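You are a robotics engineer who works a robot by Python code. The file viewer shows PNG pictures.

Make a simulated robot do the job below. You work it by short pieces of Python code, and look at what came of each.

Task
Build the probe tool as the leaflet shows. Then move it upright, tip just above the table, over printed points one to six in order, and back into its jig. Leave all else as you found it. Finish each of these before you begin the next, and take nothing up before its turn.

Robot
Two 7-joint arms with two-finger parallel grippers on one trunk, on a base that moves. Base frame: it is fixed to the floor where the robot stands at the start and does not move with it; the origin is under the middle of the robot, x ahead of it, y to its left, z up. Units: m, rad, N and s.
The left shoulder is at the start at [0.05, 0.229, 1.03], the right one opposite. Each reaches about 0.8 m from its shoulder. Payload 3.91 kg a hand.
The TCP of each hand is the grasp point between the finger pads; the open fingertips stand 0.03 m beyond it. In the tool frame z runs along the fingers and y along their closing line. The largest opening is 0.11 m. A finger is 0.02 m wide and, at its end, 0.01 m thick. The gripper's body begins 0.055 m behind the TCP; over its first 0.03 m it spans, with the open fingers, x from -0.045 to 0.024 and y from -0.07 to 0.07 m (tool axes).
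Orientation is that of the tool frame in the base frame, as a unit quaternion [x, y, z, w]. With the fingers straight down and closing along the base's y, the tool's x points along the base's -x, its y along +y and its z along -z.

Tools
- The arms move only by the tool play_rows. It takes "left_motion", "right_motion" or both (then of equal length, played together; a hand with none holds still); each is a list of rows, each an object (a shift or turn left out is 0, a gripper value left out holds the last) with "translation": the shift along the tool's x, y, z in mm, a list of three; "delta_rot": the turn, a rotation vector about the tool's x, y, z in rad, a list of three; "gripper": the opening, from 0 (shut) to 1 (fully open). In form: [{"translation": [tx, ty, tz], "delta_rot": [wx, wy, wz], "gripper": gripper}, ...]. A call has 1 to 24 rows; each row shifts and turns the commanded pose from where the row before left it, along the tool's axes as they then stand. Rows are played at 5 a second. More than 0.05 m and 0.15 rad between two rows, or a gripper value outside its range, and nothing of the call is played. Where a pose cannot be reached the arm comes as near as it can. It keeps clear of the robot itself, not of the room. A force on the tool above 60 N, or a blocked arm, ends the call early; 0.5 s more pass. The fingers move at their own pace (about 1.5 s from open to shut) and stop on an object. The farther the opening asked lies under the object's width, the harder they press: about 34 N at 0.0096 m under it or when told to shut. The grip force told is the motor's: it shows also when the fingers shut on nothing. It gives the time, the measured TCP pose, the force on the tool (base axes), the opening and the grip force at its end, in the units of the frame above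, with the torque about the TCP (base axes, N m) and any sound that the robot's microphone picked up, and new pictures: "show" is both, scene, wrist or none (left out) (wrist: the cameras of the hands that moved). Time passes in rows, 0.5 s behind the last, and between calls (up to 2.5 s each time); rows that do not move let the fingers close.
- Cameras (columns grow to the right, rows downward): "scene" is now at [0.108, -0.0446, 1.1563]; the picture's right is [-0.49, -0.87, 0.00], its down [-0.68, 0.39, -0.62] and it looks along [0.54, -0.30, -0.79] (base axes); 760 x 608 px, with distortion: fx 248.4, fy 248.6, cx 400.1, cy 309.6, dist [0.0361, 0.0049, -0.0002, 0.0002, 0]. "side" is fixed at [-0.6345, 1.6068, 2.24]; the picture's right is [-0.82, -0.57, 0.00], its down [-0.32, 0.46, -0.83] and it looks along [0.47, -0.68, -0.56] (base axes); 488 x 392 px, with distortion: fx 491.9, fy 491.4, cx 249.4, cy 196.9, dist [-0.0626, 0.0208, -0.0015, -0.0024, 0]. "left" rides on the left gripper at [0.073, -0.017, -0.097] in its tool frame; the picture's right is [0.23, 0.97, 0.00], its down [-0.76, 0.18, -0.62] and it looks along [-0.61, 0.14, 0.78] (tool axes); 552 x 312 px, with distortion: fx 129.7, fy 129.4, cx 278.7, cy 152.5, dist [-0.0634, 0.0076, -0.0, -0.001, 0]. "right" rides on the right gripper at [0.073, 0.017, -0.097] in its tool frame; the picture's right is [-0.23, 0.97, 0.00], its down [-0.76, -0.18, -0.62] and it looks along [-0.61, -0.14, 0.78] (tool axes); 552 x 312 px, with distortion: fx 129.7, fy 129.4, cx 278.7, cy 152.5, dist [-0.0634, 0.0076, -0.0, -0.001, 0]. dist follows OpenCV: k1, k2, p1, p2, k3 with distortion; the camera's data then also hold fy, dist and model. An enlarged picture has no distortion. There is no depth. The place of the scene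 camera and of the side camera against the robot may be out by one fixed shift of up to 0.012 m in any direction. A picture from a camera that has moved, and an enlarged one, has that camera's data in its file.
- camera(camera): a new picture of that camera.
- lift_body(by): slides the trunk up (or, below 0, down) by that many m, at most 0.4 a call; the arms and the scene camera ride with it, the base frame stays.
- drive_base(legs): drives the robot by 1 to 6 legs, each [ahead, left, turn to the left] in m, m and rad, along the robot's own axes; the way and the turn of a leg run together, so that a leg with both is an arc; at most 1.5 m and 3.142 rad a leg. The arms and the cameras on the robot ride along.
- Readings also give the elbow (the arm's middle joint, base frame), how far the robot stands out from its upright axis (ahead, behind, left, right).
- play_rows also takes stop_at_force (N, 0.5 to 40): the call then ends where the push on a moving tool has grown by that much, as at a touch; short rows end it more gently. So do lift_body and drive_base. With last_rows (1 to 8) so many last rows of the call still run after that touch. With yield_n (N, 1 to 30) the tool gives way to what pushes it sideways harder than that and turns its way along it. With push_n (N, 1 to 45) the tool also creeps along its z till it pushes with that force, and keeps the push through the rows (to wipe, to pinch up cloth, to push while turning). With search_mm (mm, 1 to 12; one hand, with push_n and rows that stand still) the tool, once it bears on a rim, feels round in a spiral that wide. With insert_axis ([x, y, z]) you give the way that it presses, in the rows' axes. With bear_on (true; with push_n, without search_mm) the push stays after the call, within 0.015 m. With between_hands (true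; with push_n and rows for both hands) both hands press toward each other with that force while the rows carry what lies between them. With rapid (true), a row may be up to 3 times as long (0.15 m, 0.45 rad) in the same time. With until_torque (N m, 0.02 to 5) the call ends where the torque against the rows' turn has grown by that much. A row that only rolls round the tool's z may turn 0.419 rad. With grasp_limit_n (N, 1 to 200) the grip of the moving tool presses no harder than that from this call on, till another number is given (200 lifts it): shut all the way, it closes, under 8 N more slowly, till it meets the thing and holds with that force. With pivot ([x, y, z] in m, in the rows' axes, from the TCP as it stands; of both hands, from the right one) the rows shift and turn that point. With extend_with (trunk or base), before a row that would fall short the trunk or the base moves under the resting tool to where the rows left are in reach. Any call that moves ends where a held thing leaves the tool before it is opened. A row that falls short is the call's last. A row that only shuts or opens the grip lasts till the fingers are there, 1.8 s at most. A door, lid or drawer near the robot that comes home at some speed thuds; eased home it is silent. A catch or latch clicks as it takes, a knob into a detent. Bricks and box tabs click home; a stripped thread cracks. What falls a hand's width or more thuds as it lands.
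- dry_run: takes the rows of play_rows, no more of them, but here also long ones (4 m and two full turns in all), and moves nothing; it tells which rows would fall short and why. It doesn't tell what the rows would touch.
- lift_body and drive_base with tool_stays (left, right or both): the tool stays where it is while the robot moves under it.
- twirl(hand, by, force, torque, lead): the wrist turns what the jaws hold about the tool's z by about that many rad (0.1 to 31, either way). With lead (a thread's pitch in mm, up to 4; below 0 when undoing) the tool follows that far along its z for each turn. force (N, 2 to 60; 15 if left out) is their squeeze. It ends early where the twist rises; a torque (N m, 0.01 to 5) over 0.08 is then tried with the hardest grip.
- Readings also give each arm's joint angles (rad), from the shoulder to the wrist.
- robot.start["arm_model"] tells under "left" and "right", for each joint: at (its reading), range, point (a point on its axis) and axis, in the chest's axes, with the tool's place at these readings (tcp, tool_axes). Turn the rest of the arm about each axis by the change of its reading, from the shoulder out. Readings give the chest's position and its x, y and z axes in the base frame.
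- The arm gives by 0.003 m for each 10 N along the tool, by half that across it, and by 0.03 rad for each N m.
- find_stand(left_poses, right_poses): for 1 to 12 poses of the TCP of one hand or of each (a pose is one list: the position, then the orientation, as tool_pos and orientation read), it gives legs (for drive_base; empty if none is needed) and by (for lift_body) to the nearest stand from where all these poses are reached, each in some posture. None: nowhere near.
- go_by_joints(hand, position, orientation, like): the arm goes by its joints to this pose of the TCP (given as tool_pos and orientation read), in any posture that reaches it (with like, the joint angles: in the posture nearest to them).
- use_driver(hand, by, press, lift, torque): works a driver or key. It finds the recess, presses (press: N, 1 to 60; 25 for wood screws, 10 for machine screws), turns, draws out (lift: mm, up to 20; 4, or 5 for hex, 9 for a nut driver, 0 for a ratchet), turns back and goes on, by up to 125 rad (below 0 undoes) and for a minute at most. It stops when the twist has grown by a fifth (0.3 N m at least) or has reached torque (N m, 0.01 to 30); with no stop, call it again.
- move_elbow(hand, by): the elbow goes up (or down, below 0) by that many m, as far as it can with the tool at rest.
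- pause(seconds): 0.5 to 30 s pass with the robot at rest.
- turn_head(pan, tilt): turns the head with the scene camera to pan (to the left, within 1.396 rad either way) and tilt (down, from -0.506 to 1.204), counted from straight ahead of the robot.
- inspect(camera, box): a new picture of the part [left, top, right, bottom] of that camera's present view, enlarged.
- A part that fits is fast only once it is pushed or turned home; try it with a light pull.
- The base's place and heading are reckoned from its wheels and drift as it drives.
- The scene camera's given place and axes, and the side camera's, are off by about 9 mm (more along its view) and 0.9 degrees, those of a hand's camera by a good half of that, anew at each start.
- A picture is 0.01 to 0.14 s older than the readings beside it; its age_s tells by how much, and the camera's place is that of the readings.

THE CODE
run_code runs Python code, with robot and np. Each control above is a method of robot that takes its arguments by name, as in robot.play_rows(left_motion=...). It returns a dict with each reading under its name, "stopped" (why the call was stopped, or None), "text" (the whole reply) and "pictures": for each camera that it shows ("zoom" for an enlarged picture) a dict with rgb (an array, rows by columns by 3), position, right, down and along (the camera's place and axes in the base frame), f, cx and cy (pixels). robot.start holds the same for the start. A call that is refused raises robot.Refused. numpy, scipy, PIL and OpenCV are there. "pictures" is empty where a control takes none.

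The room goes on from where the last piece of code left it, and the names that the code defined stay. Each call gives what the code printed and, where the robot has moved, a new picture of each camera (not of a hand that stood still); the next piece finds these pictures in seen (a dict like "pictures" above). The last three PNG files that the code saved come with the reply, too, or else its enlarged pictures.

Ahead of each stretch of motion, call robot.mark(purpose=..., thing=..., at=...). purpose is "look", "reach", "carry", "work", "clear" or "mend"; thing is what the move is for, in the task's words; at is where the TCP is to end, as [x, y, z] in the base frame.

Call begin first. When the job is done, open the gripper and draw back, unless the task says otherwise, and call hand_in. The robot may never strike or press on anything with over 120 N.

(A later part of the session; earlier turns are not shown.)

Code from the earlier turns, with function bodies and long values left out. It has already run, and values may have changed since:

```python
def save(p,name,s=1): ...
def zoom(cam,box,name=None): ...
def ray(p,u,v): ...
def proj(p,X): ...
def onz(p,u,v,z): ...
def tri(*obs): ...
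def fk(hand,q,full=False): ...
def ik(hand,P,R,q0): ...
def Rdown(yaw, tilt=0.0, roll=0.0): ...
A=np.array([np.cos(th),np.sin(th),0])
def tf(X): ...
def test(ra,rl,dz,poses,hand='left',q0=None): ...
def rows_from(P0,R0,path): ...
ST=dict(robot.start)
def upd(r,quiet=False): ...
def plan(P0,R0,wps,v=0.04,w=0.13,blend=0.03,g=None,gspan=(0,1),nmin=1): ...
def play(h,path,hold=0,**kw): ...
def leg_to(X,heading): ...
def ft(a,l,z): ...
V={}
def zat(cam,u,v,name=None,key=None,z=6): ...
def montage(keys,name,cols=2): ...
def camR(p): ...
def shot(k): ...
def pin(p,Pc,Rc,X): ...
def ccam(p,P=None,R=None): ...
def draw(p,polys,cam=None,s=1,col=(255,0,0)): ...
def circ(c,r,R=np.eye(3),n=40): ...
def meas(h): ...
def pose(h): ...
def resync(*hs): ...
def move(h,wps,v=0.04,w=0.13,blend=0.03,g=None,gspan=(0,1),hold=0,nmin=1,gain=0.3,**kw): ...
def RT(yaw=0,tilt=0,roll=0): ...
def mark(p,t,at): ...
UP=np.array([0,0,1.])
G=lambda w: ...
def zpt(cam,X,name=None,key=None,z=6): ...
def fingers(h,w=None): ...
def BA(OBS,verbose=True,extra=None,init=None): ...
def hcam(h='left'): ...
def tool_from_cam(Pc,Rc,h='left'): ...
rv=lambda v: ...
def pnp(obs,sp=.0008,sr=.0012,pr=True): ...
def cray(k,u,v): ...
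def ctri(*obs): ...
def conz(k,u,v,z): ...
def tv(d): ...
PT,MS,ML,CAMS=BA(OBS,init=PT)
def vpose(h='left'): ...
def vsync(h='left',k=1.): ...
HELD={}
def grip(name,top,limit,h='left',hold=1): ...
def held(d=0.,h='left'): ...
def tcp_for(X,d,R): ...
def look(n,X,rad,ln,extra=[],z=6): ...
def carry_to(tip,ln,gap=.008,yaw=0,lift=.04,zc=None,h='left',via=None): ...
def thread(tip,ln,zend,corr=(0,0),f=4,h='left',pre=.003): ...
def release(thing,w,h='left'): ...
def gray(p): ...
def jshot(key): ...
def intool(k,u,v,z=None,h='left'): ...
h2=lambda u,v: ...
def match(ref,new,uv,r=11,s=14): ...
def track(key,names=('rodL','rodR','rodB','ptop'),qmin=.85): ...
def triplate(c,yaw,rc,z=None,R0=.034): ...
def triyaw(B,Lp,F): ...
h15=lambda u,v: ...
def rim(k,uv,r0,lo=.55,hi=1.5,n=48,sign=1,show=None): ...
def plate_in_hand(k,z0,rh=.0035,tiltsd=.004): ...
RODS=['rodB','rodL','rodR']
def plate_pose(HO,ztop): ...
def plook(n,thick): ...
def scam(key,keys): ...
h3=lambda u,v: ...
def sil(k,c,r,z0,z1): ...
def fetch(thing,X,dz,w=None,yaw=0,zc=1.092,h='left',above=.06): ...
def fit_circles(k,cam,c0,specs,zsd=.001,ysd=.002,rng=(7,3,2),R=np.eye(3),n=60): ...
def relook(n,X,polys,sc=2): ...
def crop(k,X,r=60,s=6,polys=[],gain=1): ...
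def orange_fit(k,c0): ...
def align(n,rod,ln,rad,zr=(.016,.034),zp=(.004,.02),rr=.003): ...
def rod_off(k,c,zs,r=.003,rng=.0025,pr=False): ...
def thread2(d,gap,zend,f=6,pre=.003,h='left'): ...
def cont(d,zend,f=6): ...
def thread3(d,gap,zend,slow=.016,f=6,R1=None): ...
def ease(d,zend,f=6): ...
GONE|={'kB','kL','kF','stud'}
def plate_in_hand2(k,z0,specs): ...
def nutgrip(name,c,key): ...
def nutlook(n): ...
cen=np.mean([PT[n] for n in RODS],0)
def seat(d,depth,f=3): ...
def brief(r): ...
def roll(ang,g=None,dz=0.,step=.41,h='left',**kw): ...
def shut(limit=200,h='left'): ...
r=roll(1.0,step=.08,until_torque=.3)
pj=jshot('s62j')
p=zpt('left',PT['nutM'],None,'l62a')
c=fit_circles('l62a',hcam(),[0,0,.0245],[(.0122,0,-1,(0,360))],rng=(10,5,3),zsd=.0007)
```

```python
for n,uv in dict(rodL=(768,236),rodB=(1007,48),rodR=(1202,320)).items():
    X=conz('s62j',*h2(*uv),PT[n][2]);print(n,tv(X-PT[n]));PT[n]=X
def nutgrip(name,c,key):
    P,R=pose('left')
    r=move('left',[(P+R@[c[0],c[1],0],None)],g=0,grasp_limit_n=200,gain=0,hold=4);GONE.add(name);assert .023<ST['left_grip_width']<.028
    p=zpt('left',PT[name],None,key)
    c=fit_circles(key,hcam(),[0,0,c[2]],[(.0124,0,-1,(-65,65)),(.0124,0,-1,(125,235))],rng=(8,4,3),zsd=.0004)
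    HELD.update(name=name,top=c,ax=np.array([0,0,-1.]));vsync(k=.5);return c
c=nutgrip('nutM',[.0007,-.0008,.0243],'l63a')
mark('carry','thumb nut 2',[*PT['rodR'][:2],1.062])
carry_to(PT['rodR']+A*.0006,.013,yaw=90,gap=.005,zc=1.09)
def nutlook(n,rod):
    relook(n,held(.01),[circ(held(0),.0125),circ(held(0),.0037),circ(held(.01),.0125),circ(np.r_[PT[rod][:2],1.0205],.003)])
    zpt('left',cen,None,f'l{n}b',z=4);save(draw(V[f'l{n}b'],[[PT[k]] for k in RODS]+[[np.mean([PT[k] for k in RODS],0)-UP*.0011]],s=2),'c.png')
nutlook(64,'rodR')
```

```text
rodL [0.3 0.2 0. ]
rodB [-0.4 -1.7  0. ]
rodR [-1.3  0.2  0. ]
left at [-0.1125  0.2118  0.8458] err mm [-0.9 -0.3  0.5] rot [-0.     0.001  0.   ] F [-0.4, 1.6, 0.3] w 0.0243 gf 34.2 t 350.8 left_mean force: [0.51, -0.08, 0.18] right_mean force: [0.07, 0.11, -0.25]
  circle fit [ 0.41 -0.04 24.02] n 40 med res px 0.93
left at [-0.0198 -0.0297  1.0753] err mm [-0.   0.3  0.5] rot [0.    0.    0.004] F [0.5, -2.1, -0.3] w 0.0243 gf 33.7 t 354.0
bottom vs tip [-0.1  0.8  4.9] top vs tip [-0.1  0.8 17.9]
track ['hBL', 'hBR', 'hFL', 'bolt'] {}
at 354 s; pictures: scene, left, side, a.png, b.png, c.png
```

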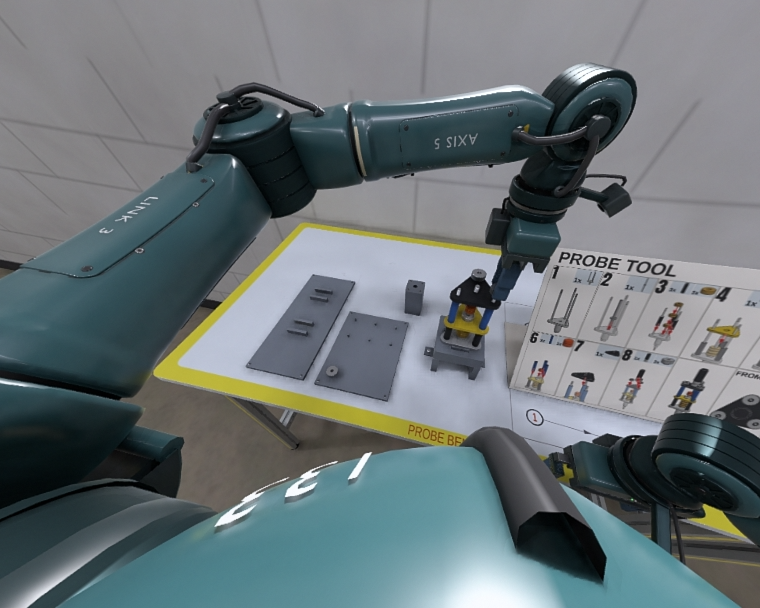

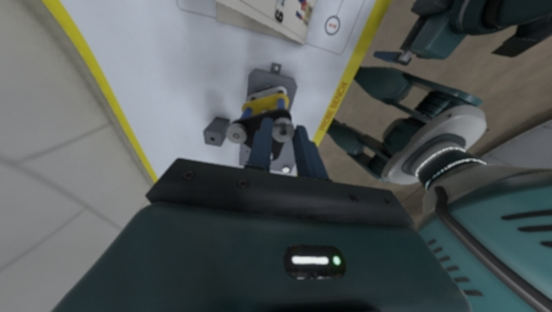

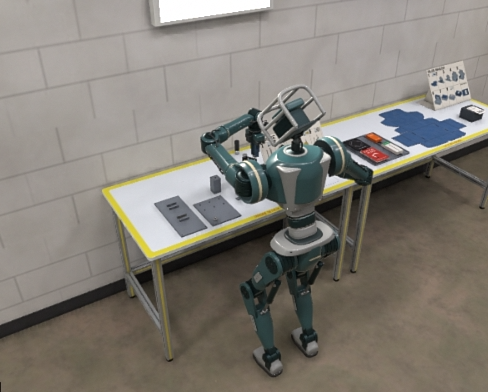

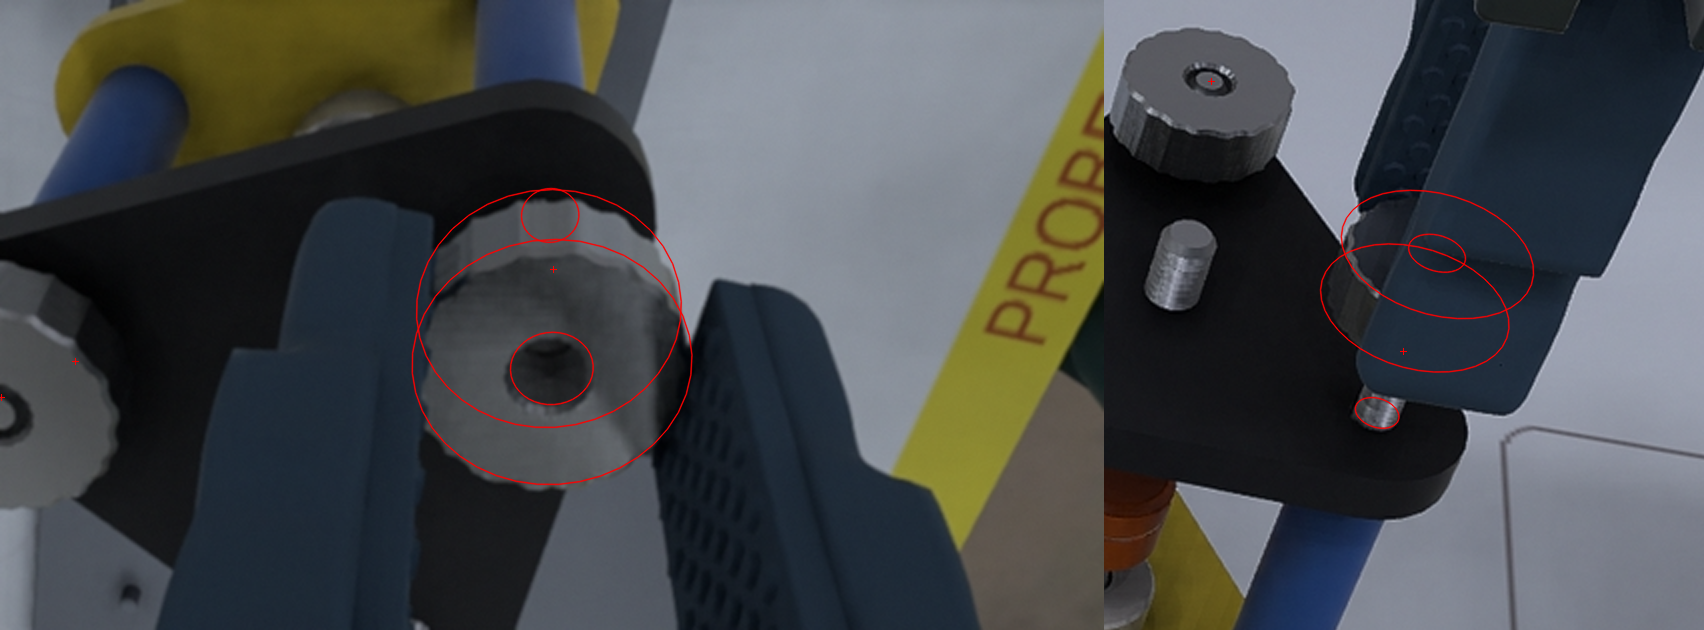

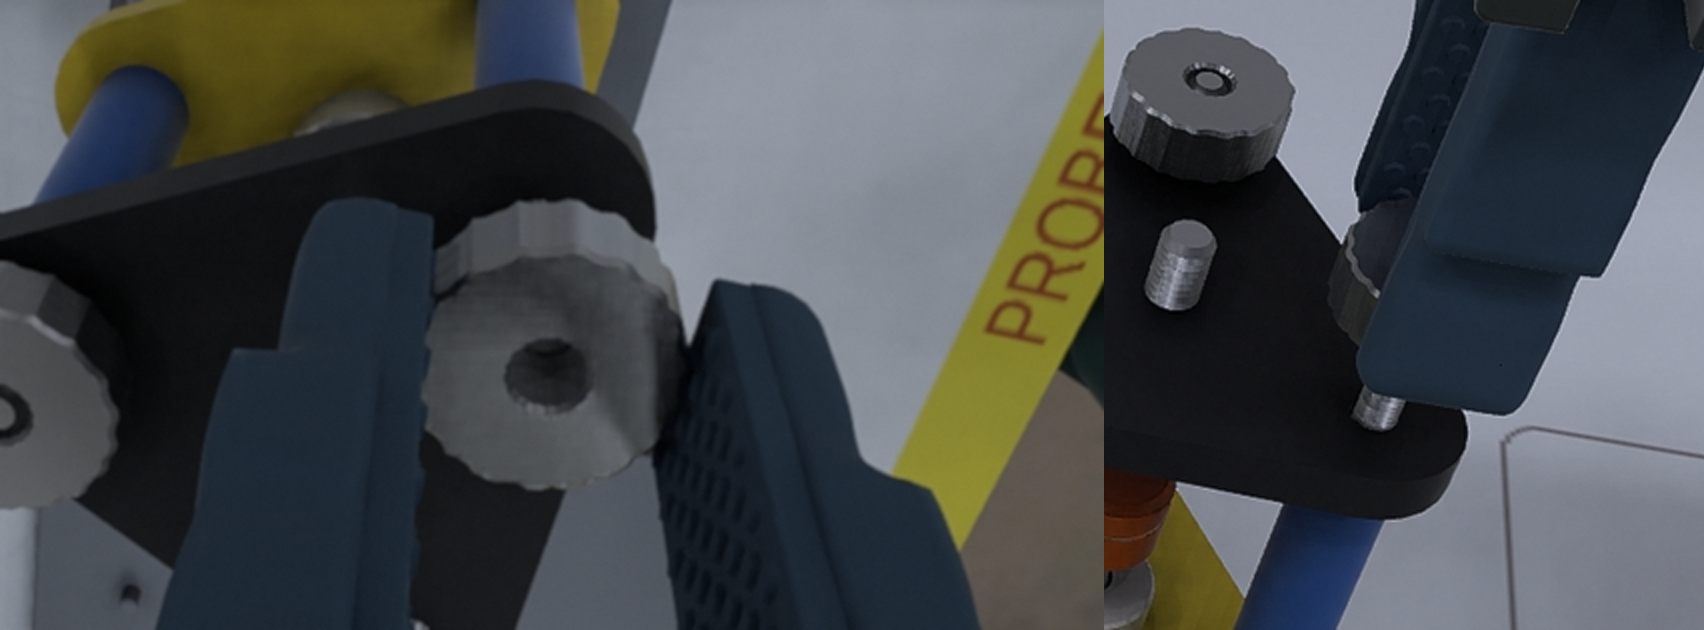

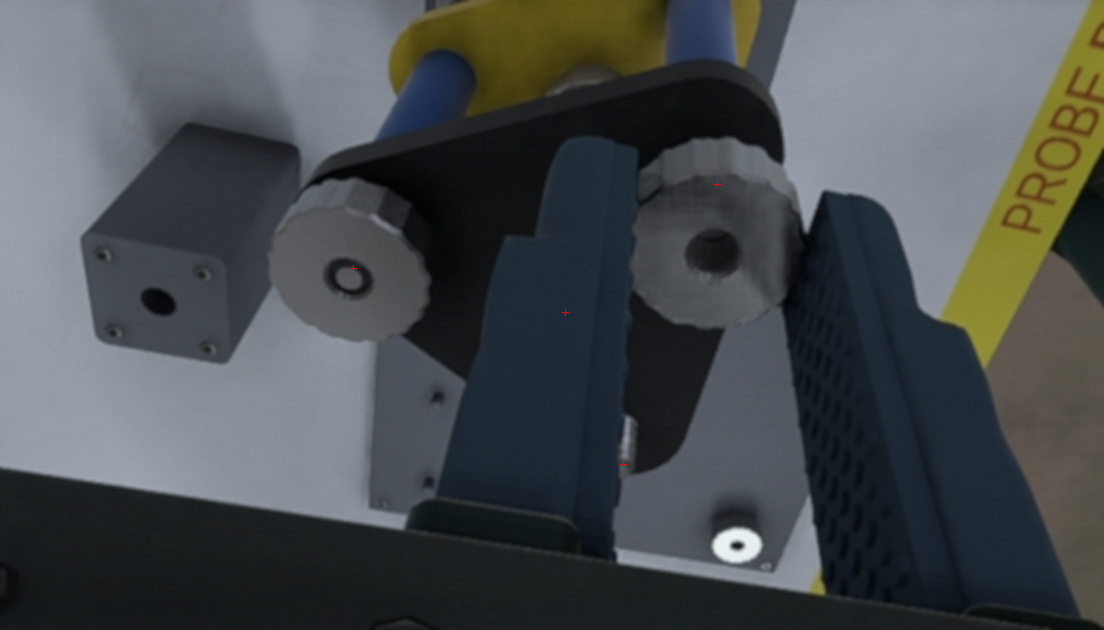

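```python
def allow(h='left'):
    j=ST[h+'_joint angles'][6];return j+2.85,2.75-j
def backstroke(w,amount,h='left'):
    n=int(np.ceil(amount/.41));z={'translation':[0,0,0]}
    rows=[dict(z,gripper=G(w))]+[dict(z,delta_rot=[0,0,-amount/n]) for _ in range(n)]+[dict(z),dict(z,gripper=0.)]
    r=upd(robot.play_rows(**{h+'_motion':rows}));resync(h);print('back: w',ST[h+'_grip_width'],'F',ST[h+'_force'],'j7',ST[h+'_joint angles'][6]);assert not r['stopped'];return r
def stroke(amount,lead=1.,tq=.25,h='left',step=.41):
    j0=ST[h+'_joint angles'][6];r=roll(amount,dz=lead*amount/2/np.pi,until_torque=tq,h=h,step=step);return r,abs(j0-ST[h+'_joint angles'][6])
P,R=pose('left');z0=P[2]
path=[(P-UP*s,R,None) for s in list(np.arange(.002,.011,.002))+list(np.arange(.011,.0175,.001))]
r=play('left',path,1,stop_at_force=3);resync('left');vsync(k=.6);print('seat',tf(pose('left')[0]),ST['left_force'])
assert r['stopped'] and 1.059<pose('left')[0][2]<1.065
mark('work','thumb nut 2',pose('left')[0]-UP*.004)
tot=0
r,a=stroke(allow()[0]);tot+=a
if not r['stopped']:
    backstroke(.031,allow()[1]);r,a=stroke(allow()[0]);tot+=a
print(tot)
zpt('scene',PT['rodR'],'b.png','s65');p=zpt('left',PT['rodR'],None,'l65',z=5);save(p,'a.png',2)
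```

```text
STOPPED: stopped in row 10 (left hand): the force on the tool changed by as much as was asked; the commanded pose now lies on the row's line, as far along as the tool got
seat [-0.0196 -0.0306  1.0617] [0.8, 0.3, -0.1]
roll 2.67 pos [-0.0194 -0.0287  1.0629] j7 -2.847 F [1.1, 0.5, 0.1] T [0.02, 0.02, 0.02] w 0.0243 gf 33.7 t 358.2 []
back: w 0.0244 F [0.8, -0.6, 0.5] j7 2.728
roll 5.58 pos [-0.0198 -0.0303  1.0617] j7 -2.831 F [1.1, -0.2, 3.1] T [-0.03, -0.11, 0.0] w 0.0243 gf 33.9 t 365.7 []
8.221
at 366 s; pictures: scene, left, side, b.png, a.png
```

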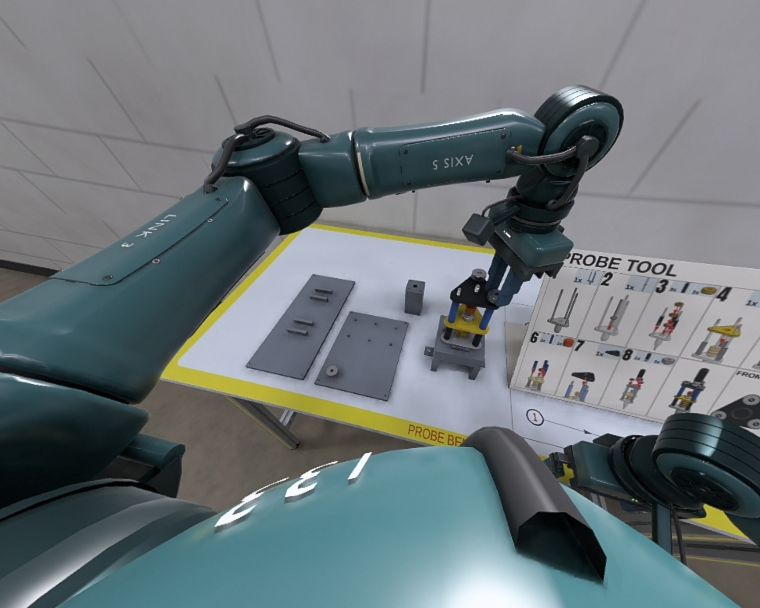

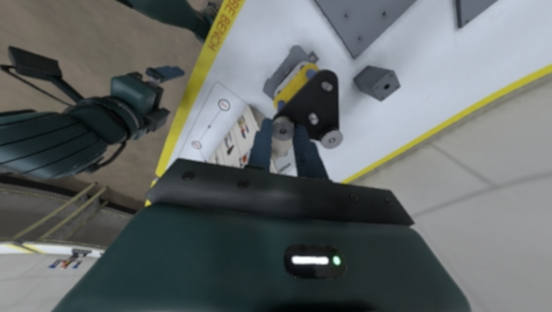

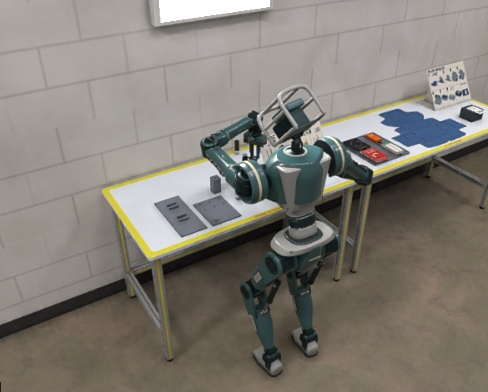

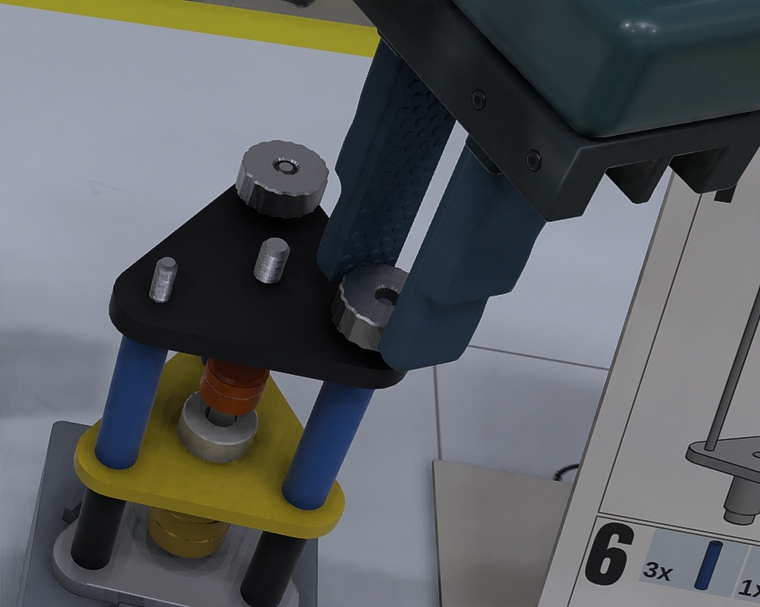

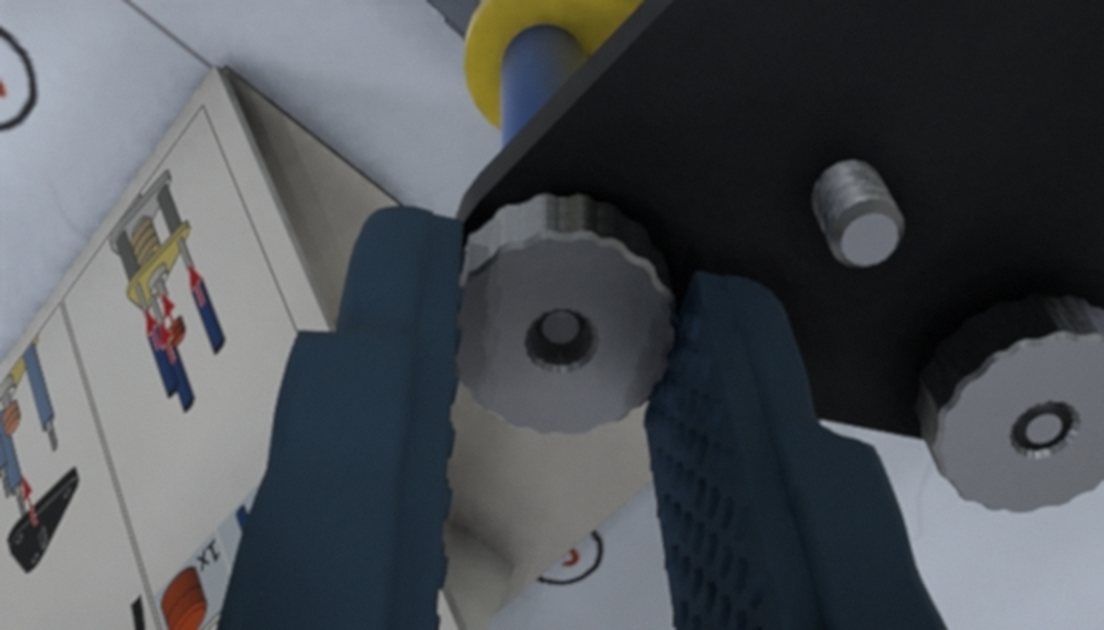

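```python
mark('work','thumb nut 2',pose('left')[0]-UP*.003)
tot=8.2
for i in range(5):
    backstroke(.031,allow()[1]); r,a=stroke(allow()[0]); tot+=a
    print('total',round(tot,1),'stopped',r['stopped'])
    if r['stopped']: break
p=zpt('left',PT['rodR'],'a.png','n2x',z=4)
```

```text
back: w 0.024 F [0.1, 0.7, 0.0] j7 2.733
roll 5.58 pos [-0.0182 -0.0303  1.06  ] j7 -2.829 F [1.2, -1.2, 0.1] T [-0.01, -0.05, -0.05] w 0.024 gf 33.7 t 373.2 []
total 13.8 stopped None
back: w 0.0243 F [-0.1, 0.5, -0.1] j7 2.733
roll 5.58 pos [-0.0195 -0.0306  1.0571] j7 -2.841 F [1.2, -1.6, 3.1] T [0.02, 0.02, 0.02] w 0.0243 gf 34.2 t 380.9 []
total 19.3 stopped None
back: w 0.0244 F [-0.1, -1.3, -0.1] j7 2.735
roll 5.58 pos [-0.019  -0.0289  1.0566] j7 -2.831 F [2.2, -0.1, 2.5] T [0.04, -0.08, 0.14] w 0.0243 gf 33.9 t 388.3 []
total 24.9 stopped None
back: w 0.0238 F [0.7, -1.1, 0.0] j7 2.735
STOPPED: stopped in row 7 (left hand): the torque grew by the amount asked; the commanded pose is now the measured one
roll 5.58 pos [-0.0193 -0.0304  1.0558] j7 0.487 F [0.9, -1.3, 0.0] T [0.01, -0.05, -0.11] w 0.0238 gf 34.0 t 395.1 []
total 27.1 stopped stopped in row 7 (left hand): the torque grew by the amount asked; the commanded pose is now the measured one
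at 395 s; pictures: scene, left, side, a.png
```

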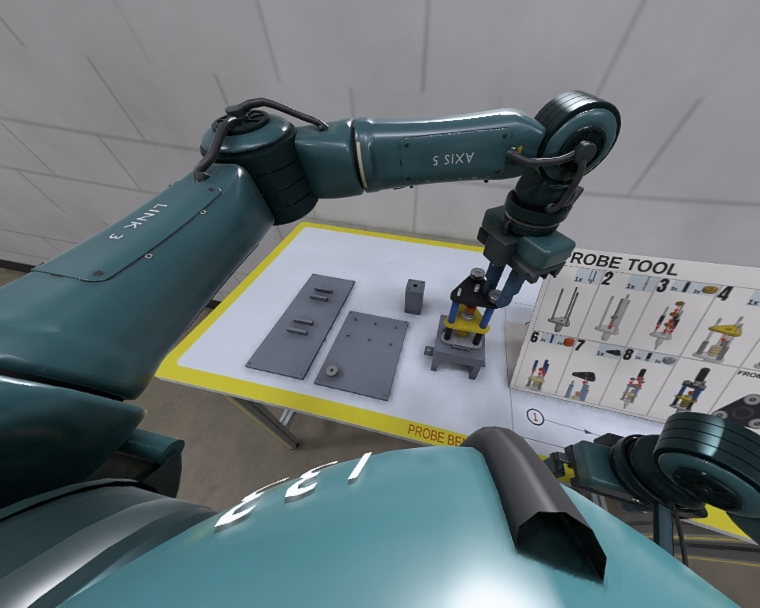

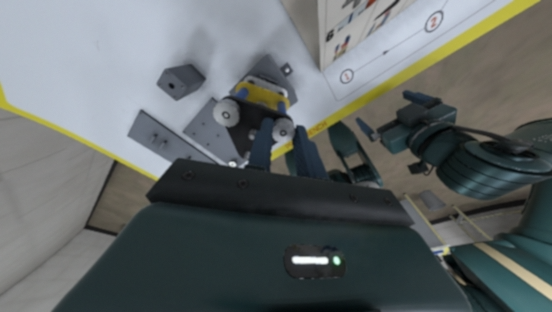

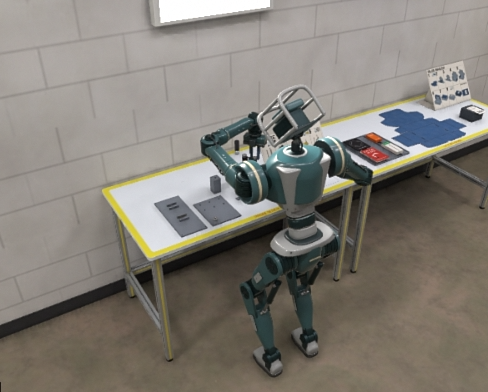

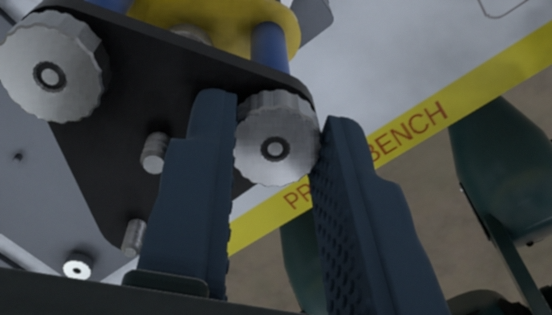

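```python
r=roll(1.0,step=.08,until_torque=.3);brief(r)
p=zpt('left',PT['rodR'],'a.png','n2x',z=5)
```

```text
STOPPED: stopped in row 4 (left hand): the torque grew by the amount asked; the commanded pose is now the measured one
roll 1.0 pos [-0.0177 -0.0306  1.0564] j7 0.354 F [0.9, -0.6, -0.1] T [-0.03, -0.01, -0.12] w 0.0238 gf 33.7 t 396.1 []
['time: 396.1', 'left_tool_pos: [0.5782, -0.2205, 1.0564]', 'left_orientation: [0.747, -0.665, -0.001, -0.002]', 'left_force: [0.9, -0.6, -0.1]', 'left_wrist_torque: [-0.03, -0.01, -0.12]', 'left_grip_width: 0.0238', 'left_gripper_force: 33.7', "left joints allow a turn about the tool's z of: [3.316, -2.618]", 'stopped in row 4 (left hand): the torque grew by the amount asked; the commanded pose is now the measured one']
at 396 s; pictures: scene, left, side, a.png
```

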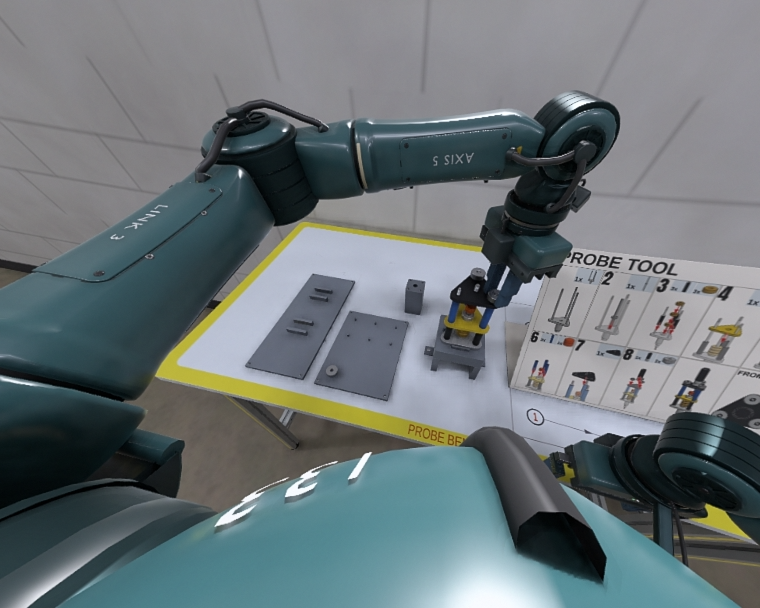

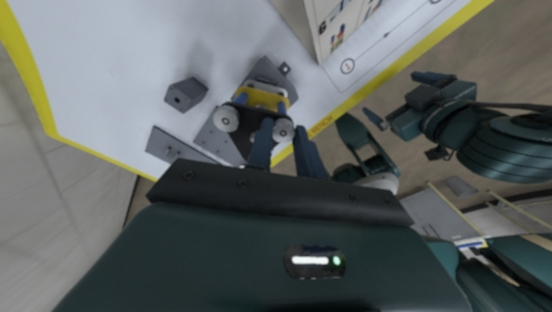

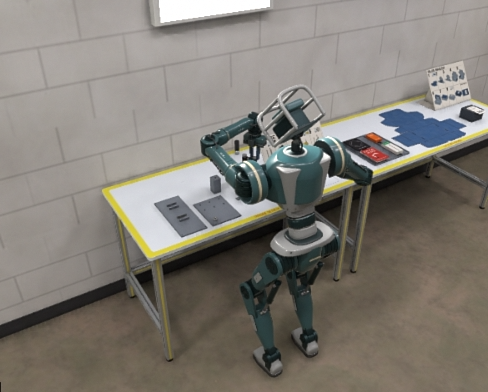

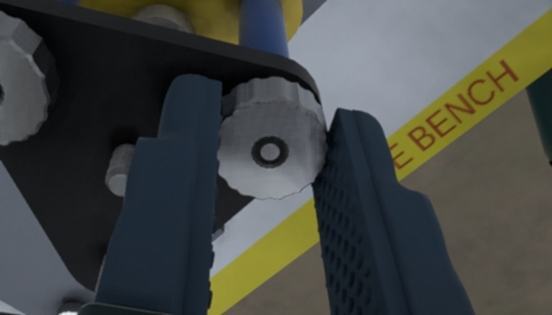

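```python
print(tf(PT['nutL']))
release('thumb nut 2',.032)
fetch('thumb nut 3',PT['nutL'],.0245,w=.040,yaw=90,zc=1.10)
p=zpt('left',PT['nutL'],'a.png','n3a')
P,R=pose('left');c0=R.T@(PT['nutL']-P);print(c0)
c=fit_circles('n3a',hcam(),c0,[(.0124,0,-1,(-65,65)),(.0124,0,-1,(125,235))],rng=(14,8,4),zsd=.0004);print(c)
```

```text
[-0.1142  0.2595  0.8206]
left at [-0.0178 -0.0306  1.0563] err mm [-0.1 -0.  -0.1] rot [ 0. -0. -0.] F [-0.7, -0.1, 0.2] w 0.032 gf 0.2 t 396.7 left_mean force: [0.78, 0.09, -0.02] right_mean force: [-0.36, -0.12, 0.32]
at grasp, off [-1.5  0.3 -1. ] w 0.0401 F [-0.4, 0.0, 0.7]
[ 0.0004 -0.0015  0.0235]
  circle fit [ 0.23 -2.87 23.45] n 41 med res px 1.07
[ 0.0002 -0.0029  0.0234]
at 400 s; pictures: scene, left, side, a.png
```

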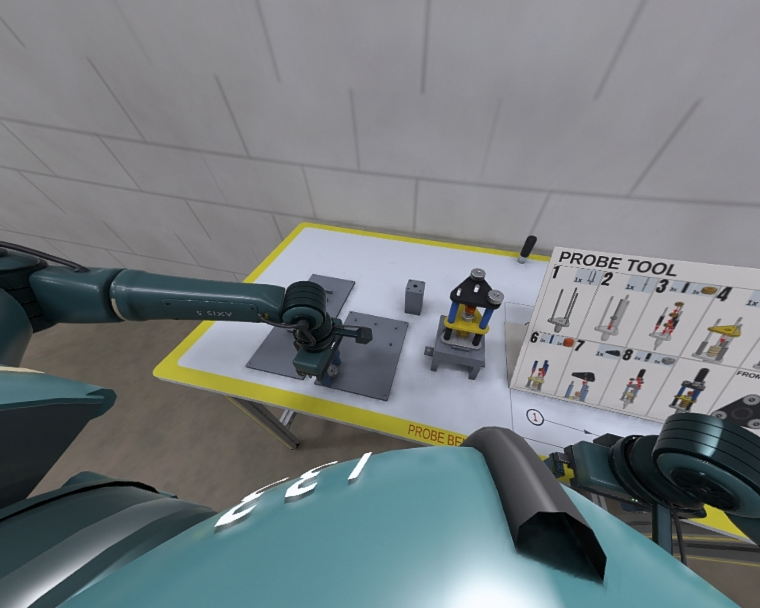

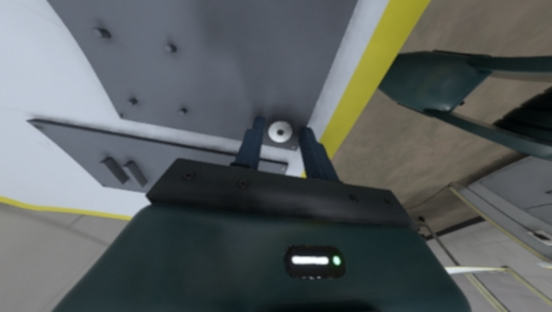

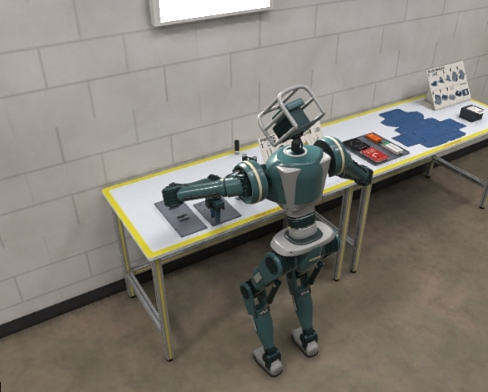

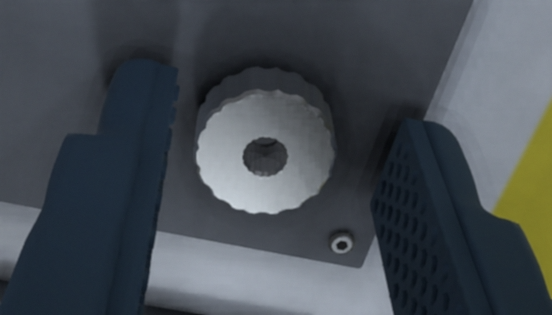

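```python
cen=np.mean([PT[k] for k in RODS],0)
ps=zpt('scene',cen,None,'s90a');ph=zpt('scene',PT['handle']-UP*.045,'b.png','s90h');scam('s90j',['s90a','s90h'])
save(draw(ps,[[PT[k]] for k in RODS]+[[cen-UP*.0011]],cam=CAMS['s90a'],s=2),'a.png')
for k in RODS: print(k,tf(PT[k]),pin(ps,*CAMS['s90a'],PT[k][None]))
print(ps['rgb'].shape)
```

```text
track ['hBL', 'hBR', 'hFL', 'hFR', 'bolt'] {}
rodB [ 0.032  -0.0031  1.0328] [[389.7136 228.9012]]
rodL [-0.0178  0.0285  1.0325] [[271.4826 322.1249]]
rodR [-0.0203 -0.0303  1.0328] [[486.054  363.7183]]
(607, 760, 3)
at 400 s; pictures: b.png, a.png
```

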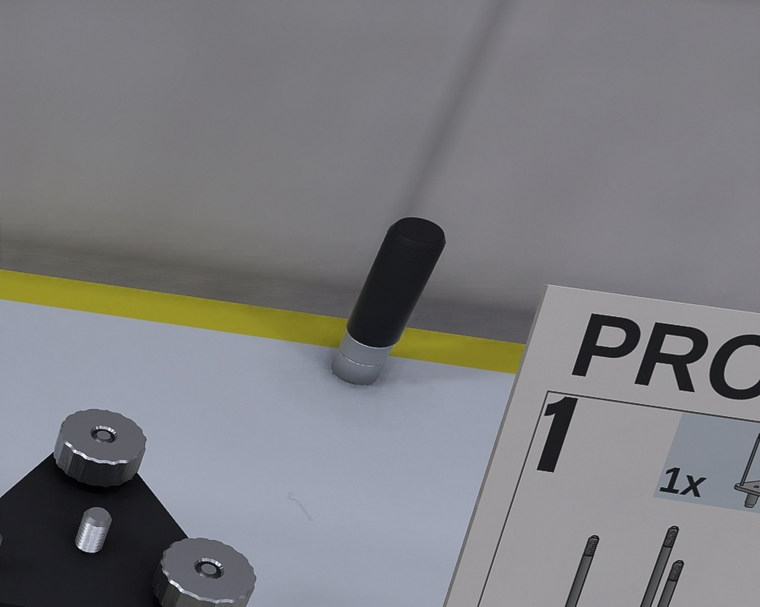

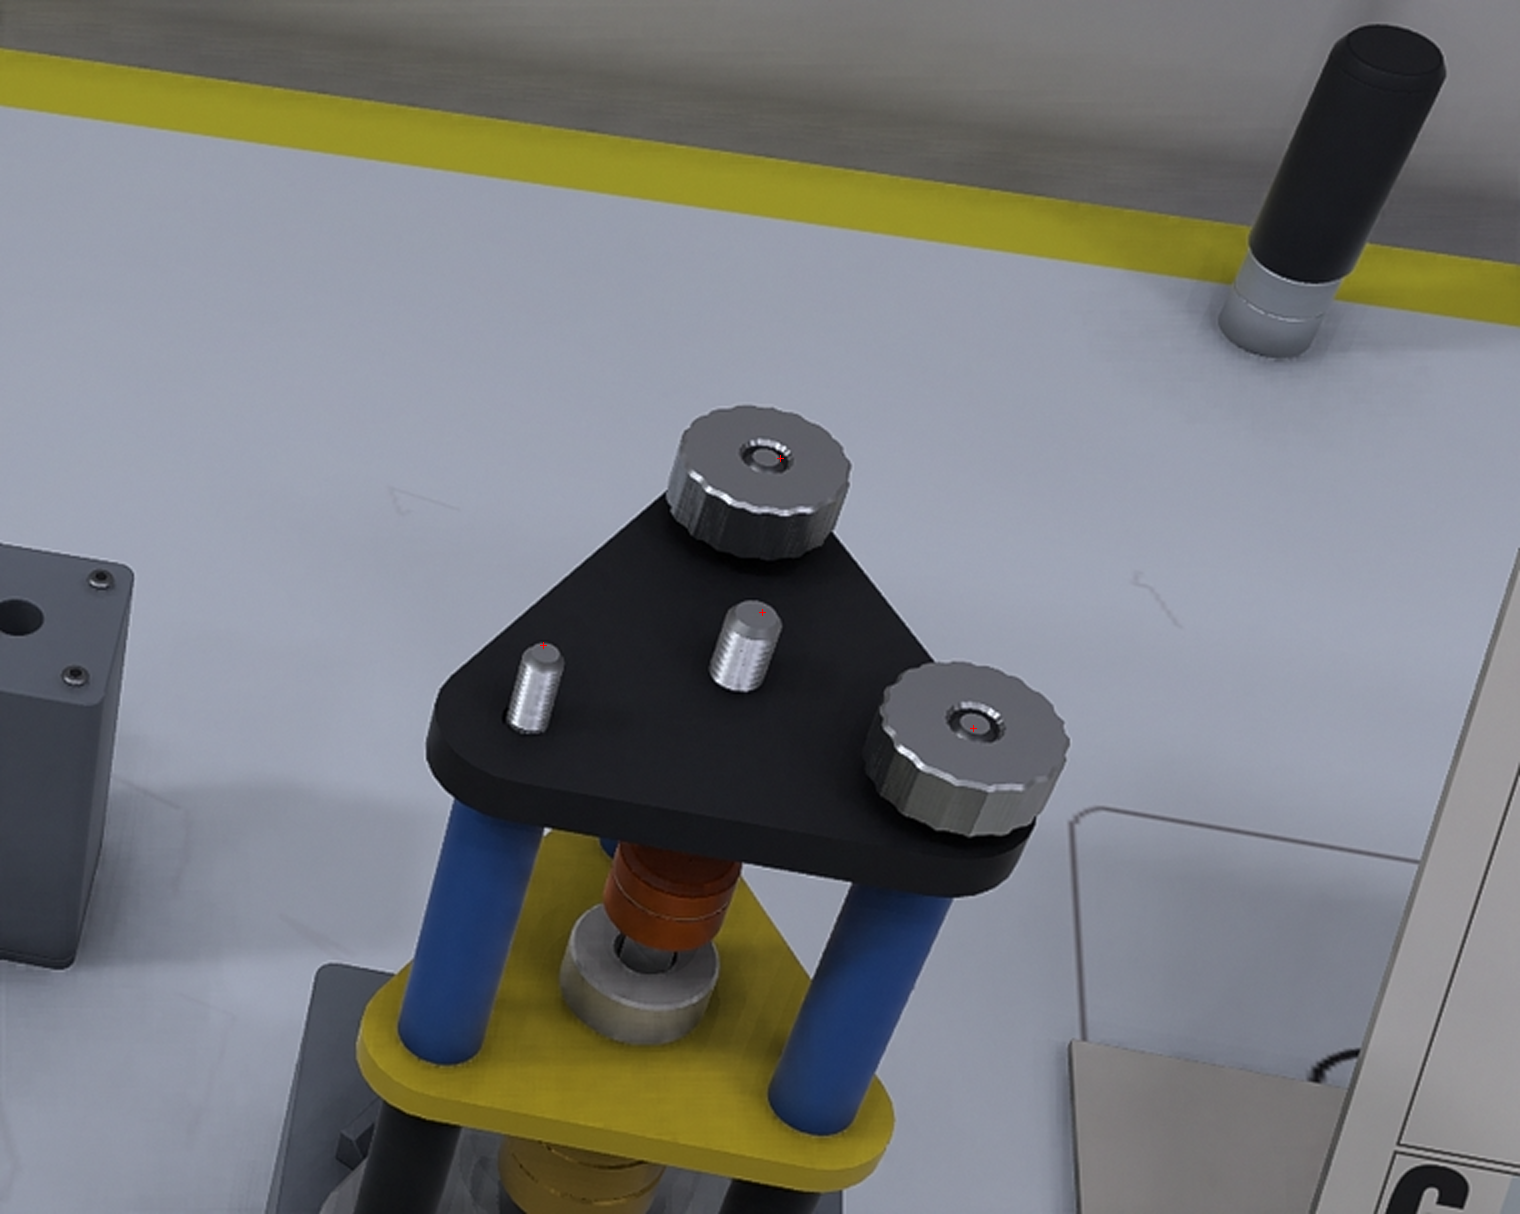

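```python
for k,uv in dict(rodB=(766,457),rodL=(544,653),rodR=(975,722)).items():
    X=conz('s90a',*h2(*uv) if False else ((uv[0]+.5)/2-.5,(uv[1]+.5)/2-.5),1.0327);print(k,tv(X-PT[k]));PT[k]=X
cen=np.mean([PT[k] for k in RODS],0)
print('stud',tf(conz('s90a',(753+.5)/2-.5,(613+.5)/2-.5,1.0317)),tf(cen))
c=nutgrip('nutL',[0.0002,-0.0025,.0235],'n3b')
mark('carry','thumb nut 3',PT['rodL']+UP*.03)
carry_to(PT['rodL']+A*.0006,.013,yaw=90,gap=.005,zc=1.09)
nutlook(91,'rodL')
```

```text
rodB [-0.1  2.  -0.1]
rodL [-1.9 -0.2  0.2]
rodR [ 1.4 -0.4 -0.1]
stud [-0.0027 -0.0003  1.0317] [-0.0022 -0.0011  1.0327]
left at [-0.1133  0.2602  0.8443] err mm [-0.1  0.6  0.2] rot [ 0.002 -0.001 -0.   ] F [1.5, -0.7, 0.0] w 0.0242 gf 33.9 t 400.9 left_mean force: [-0.03, -0.46, -0.27] right_mean force: [0.17, 0.19, 0.16]
  circle fit [-0.04  0.21 23.31] n 41 med res px 1.21
left at [-0.0187  0.0288  1.0754] err mm [0.1 0.5 1.4] rot [-0.002  0.003 -0.005] F [-0.3, 0.7, -0.1] w 0.0241 gf 34.3 t 403.7
bottom vs tip [-0.2 -0.3  5.3] top vs tip [-0.2 -0.2 18.3]
track ['hBL', 'hBR', 'hFL', 'hFR', 'bolt'] {}
at 404 s; pictures: scene, left, side, a.png, b.png, c.png
```

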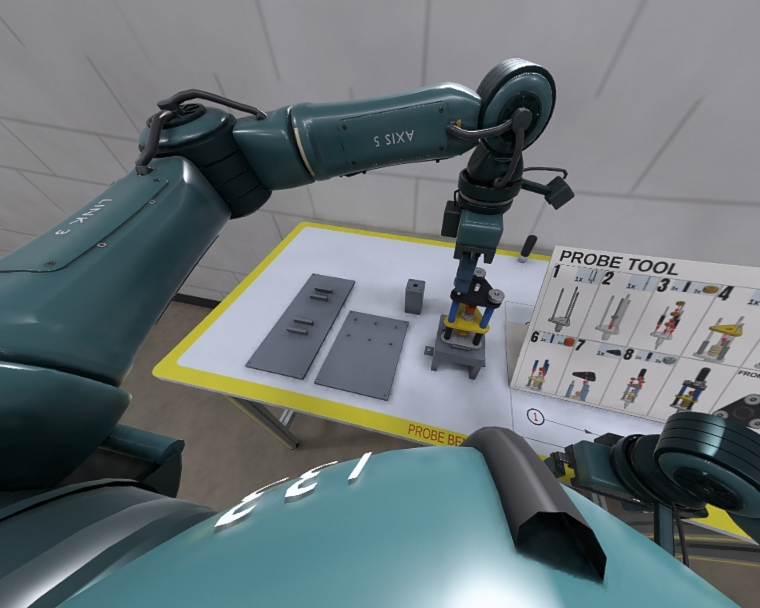

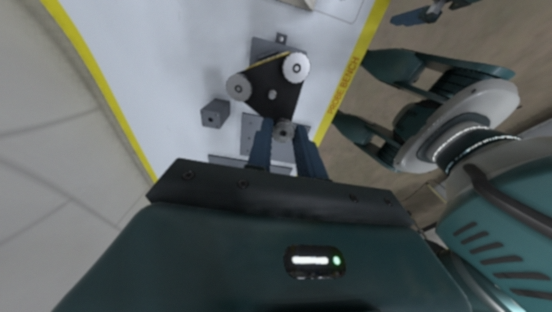

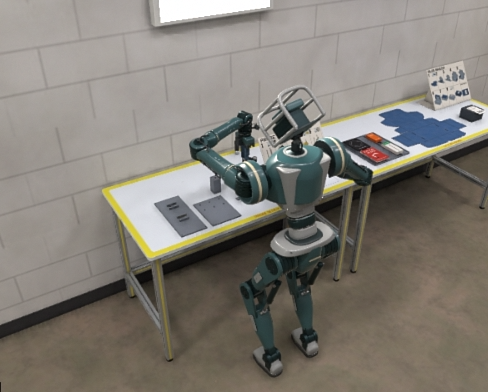

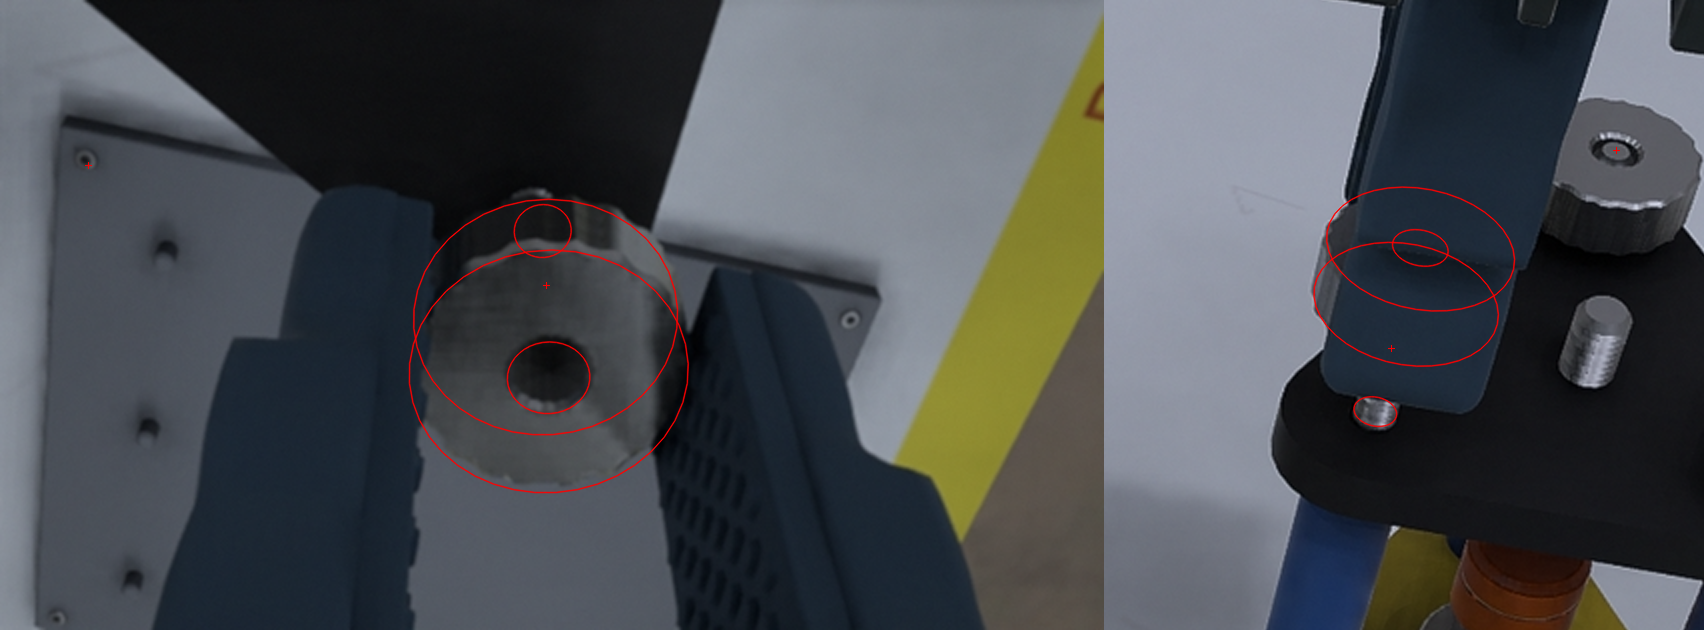

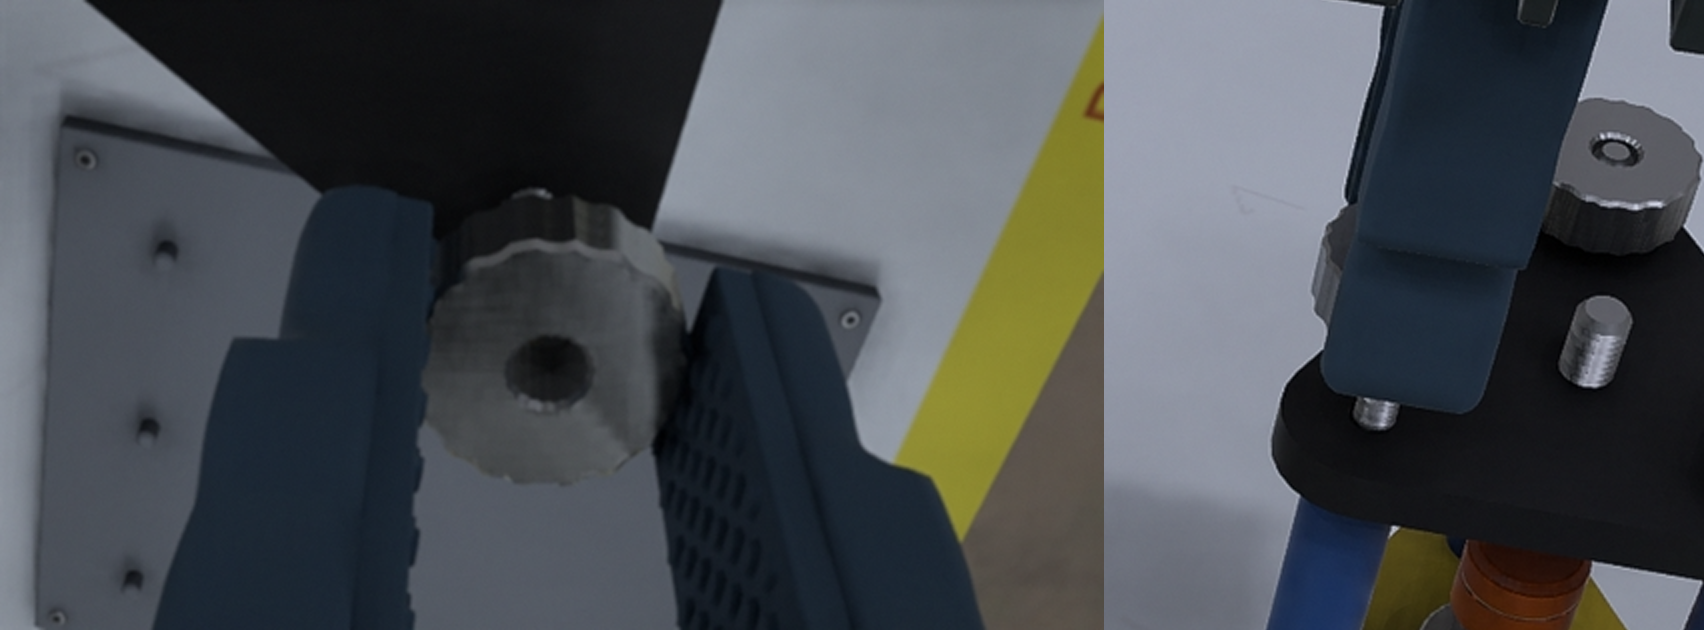

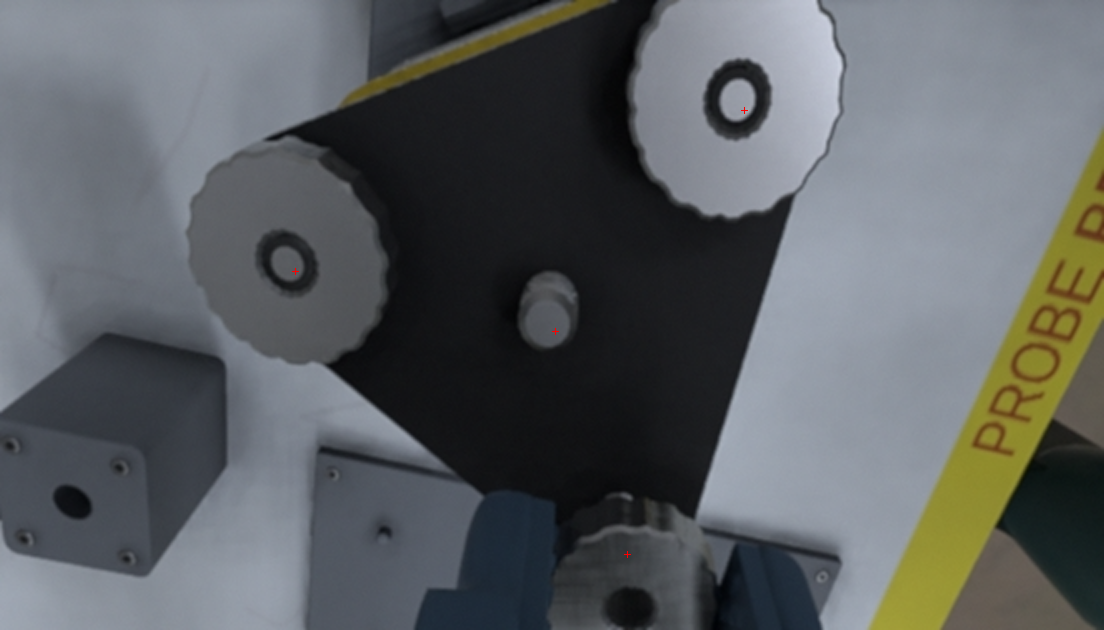

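```python
d2=lambda u,v:((u+.5)/2-.5,(v+.5)/2-.5)
offs=[]
for k,uv,X in [('B',(286,263),PT['rodB']),('R',(738,100),PT['rodR']),('stud',(547,322),cen-UP*.001)]:
    Y=conz('l91b',*d2(*uv),X[2]);offs.append(Y-X);print(k,tv(Y-X))
off=np.mean(offs,0)
N=conz('l91a',*d2(549,373),held(0)[2]);print('nut vs held',tv(N-held(0)))
err=(PT['rodL']+off)-N;print('rod - nut',tv(err))
```

```text
B [ 1.2 -0.7  0. ]
R [ 1.  -0.8  0. ]
stud [ 1.3 -0.8  0. ]
nut vs held [ 0.  -0.5  0. ]
rod - nut [  0.7  -0.  -18.3]
at 404 s; pictures: none, as the robot has not moved
```

```python
P,R=pose('left');T=P+err*[1,1,0]
mark('work','thumb nut 3',np.r_[T[:2],1.056])
r=move('left',[(T-UP*.002,None),(np.r_[T[:2],1.058],None)],v=.003,stop_at_force=3,gain=0)
p=zpt('left',PT['rodL'],'a.png','n3x',z=5);print(ST['left_joint angles'])
```

```text
STOPPED: stopped in row 8 (left hand): the force on the tool changed by as much as was asked; the commanded pose now lies on the row's line, as far along as the tool got
left at [-0.0193  0.0296  1.0607] err mm [-1.   1.4  2.7] rot [ 0.001  0.001 -0.002] F [-0.2, -1.1, 0.3] w 0.0241 gf 34.6 t 405.9
[1.672, 0.258, -1.456, 1.6, -1.468, 1.707, -0.211]
at 406 s; pictures: scene, left, side, a.png
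```

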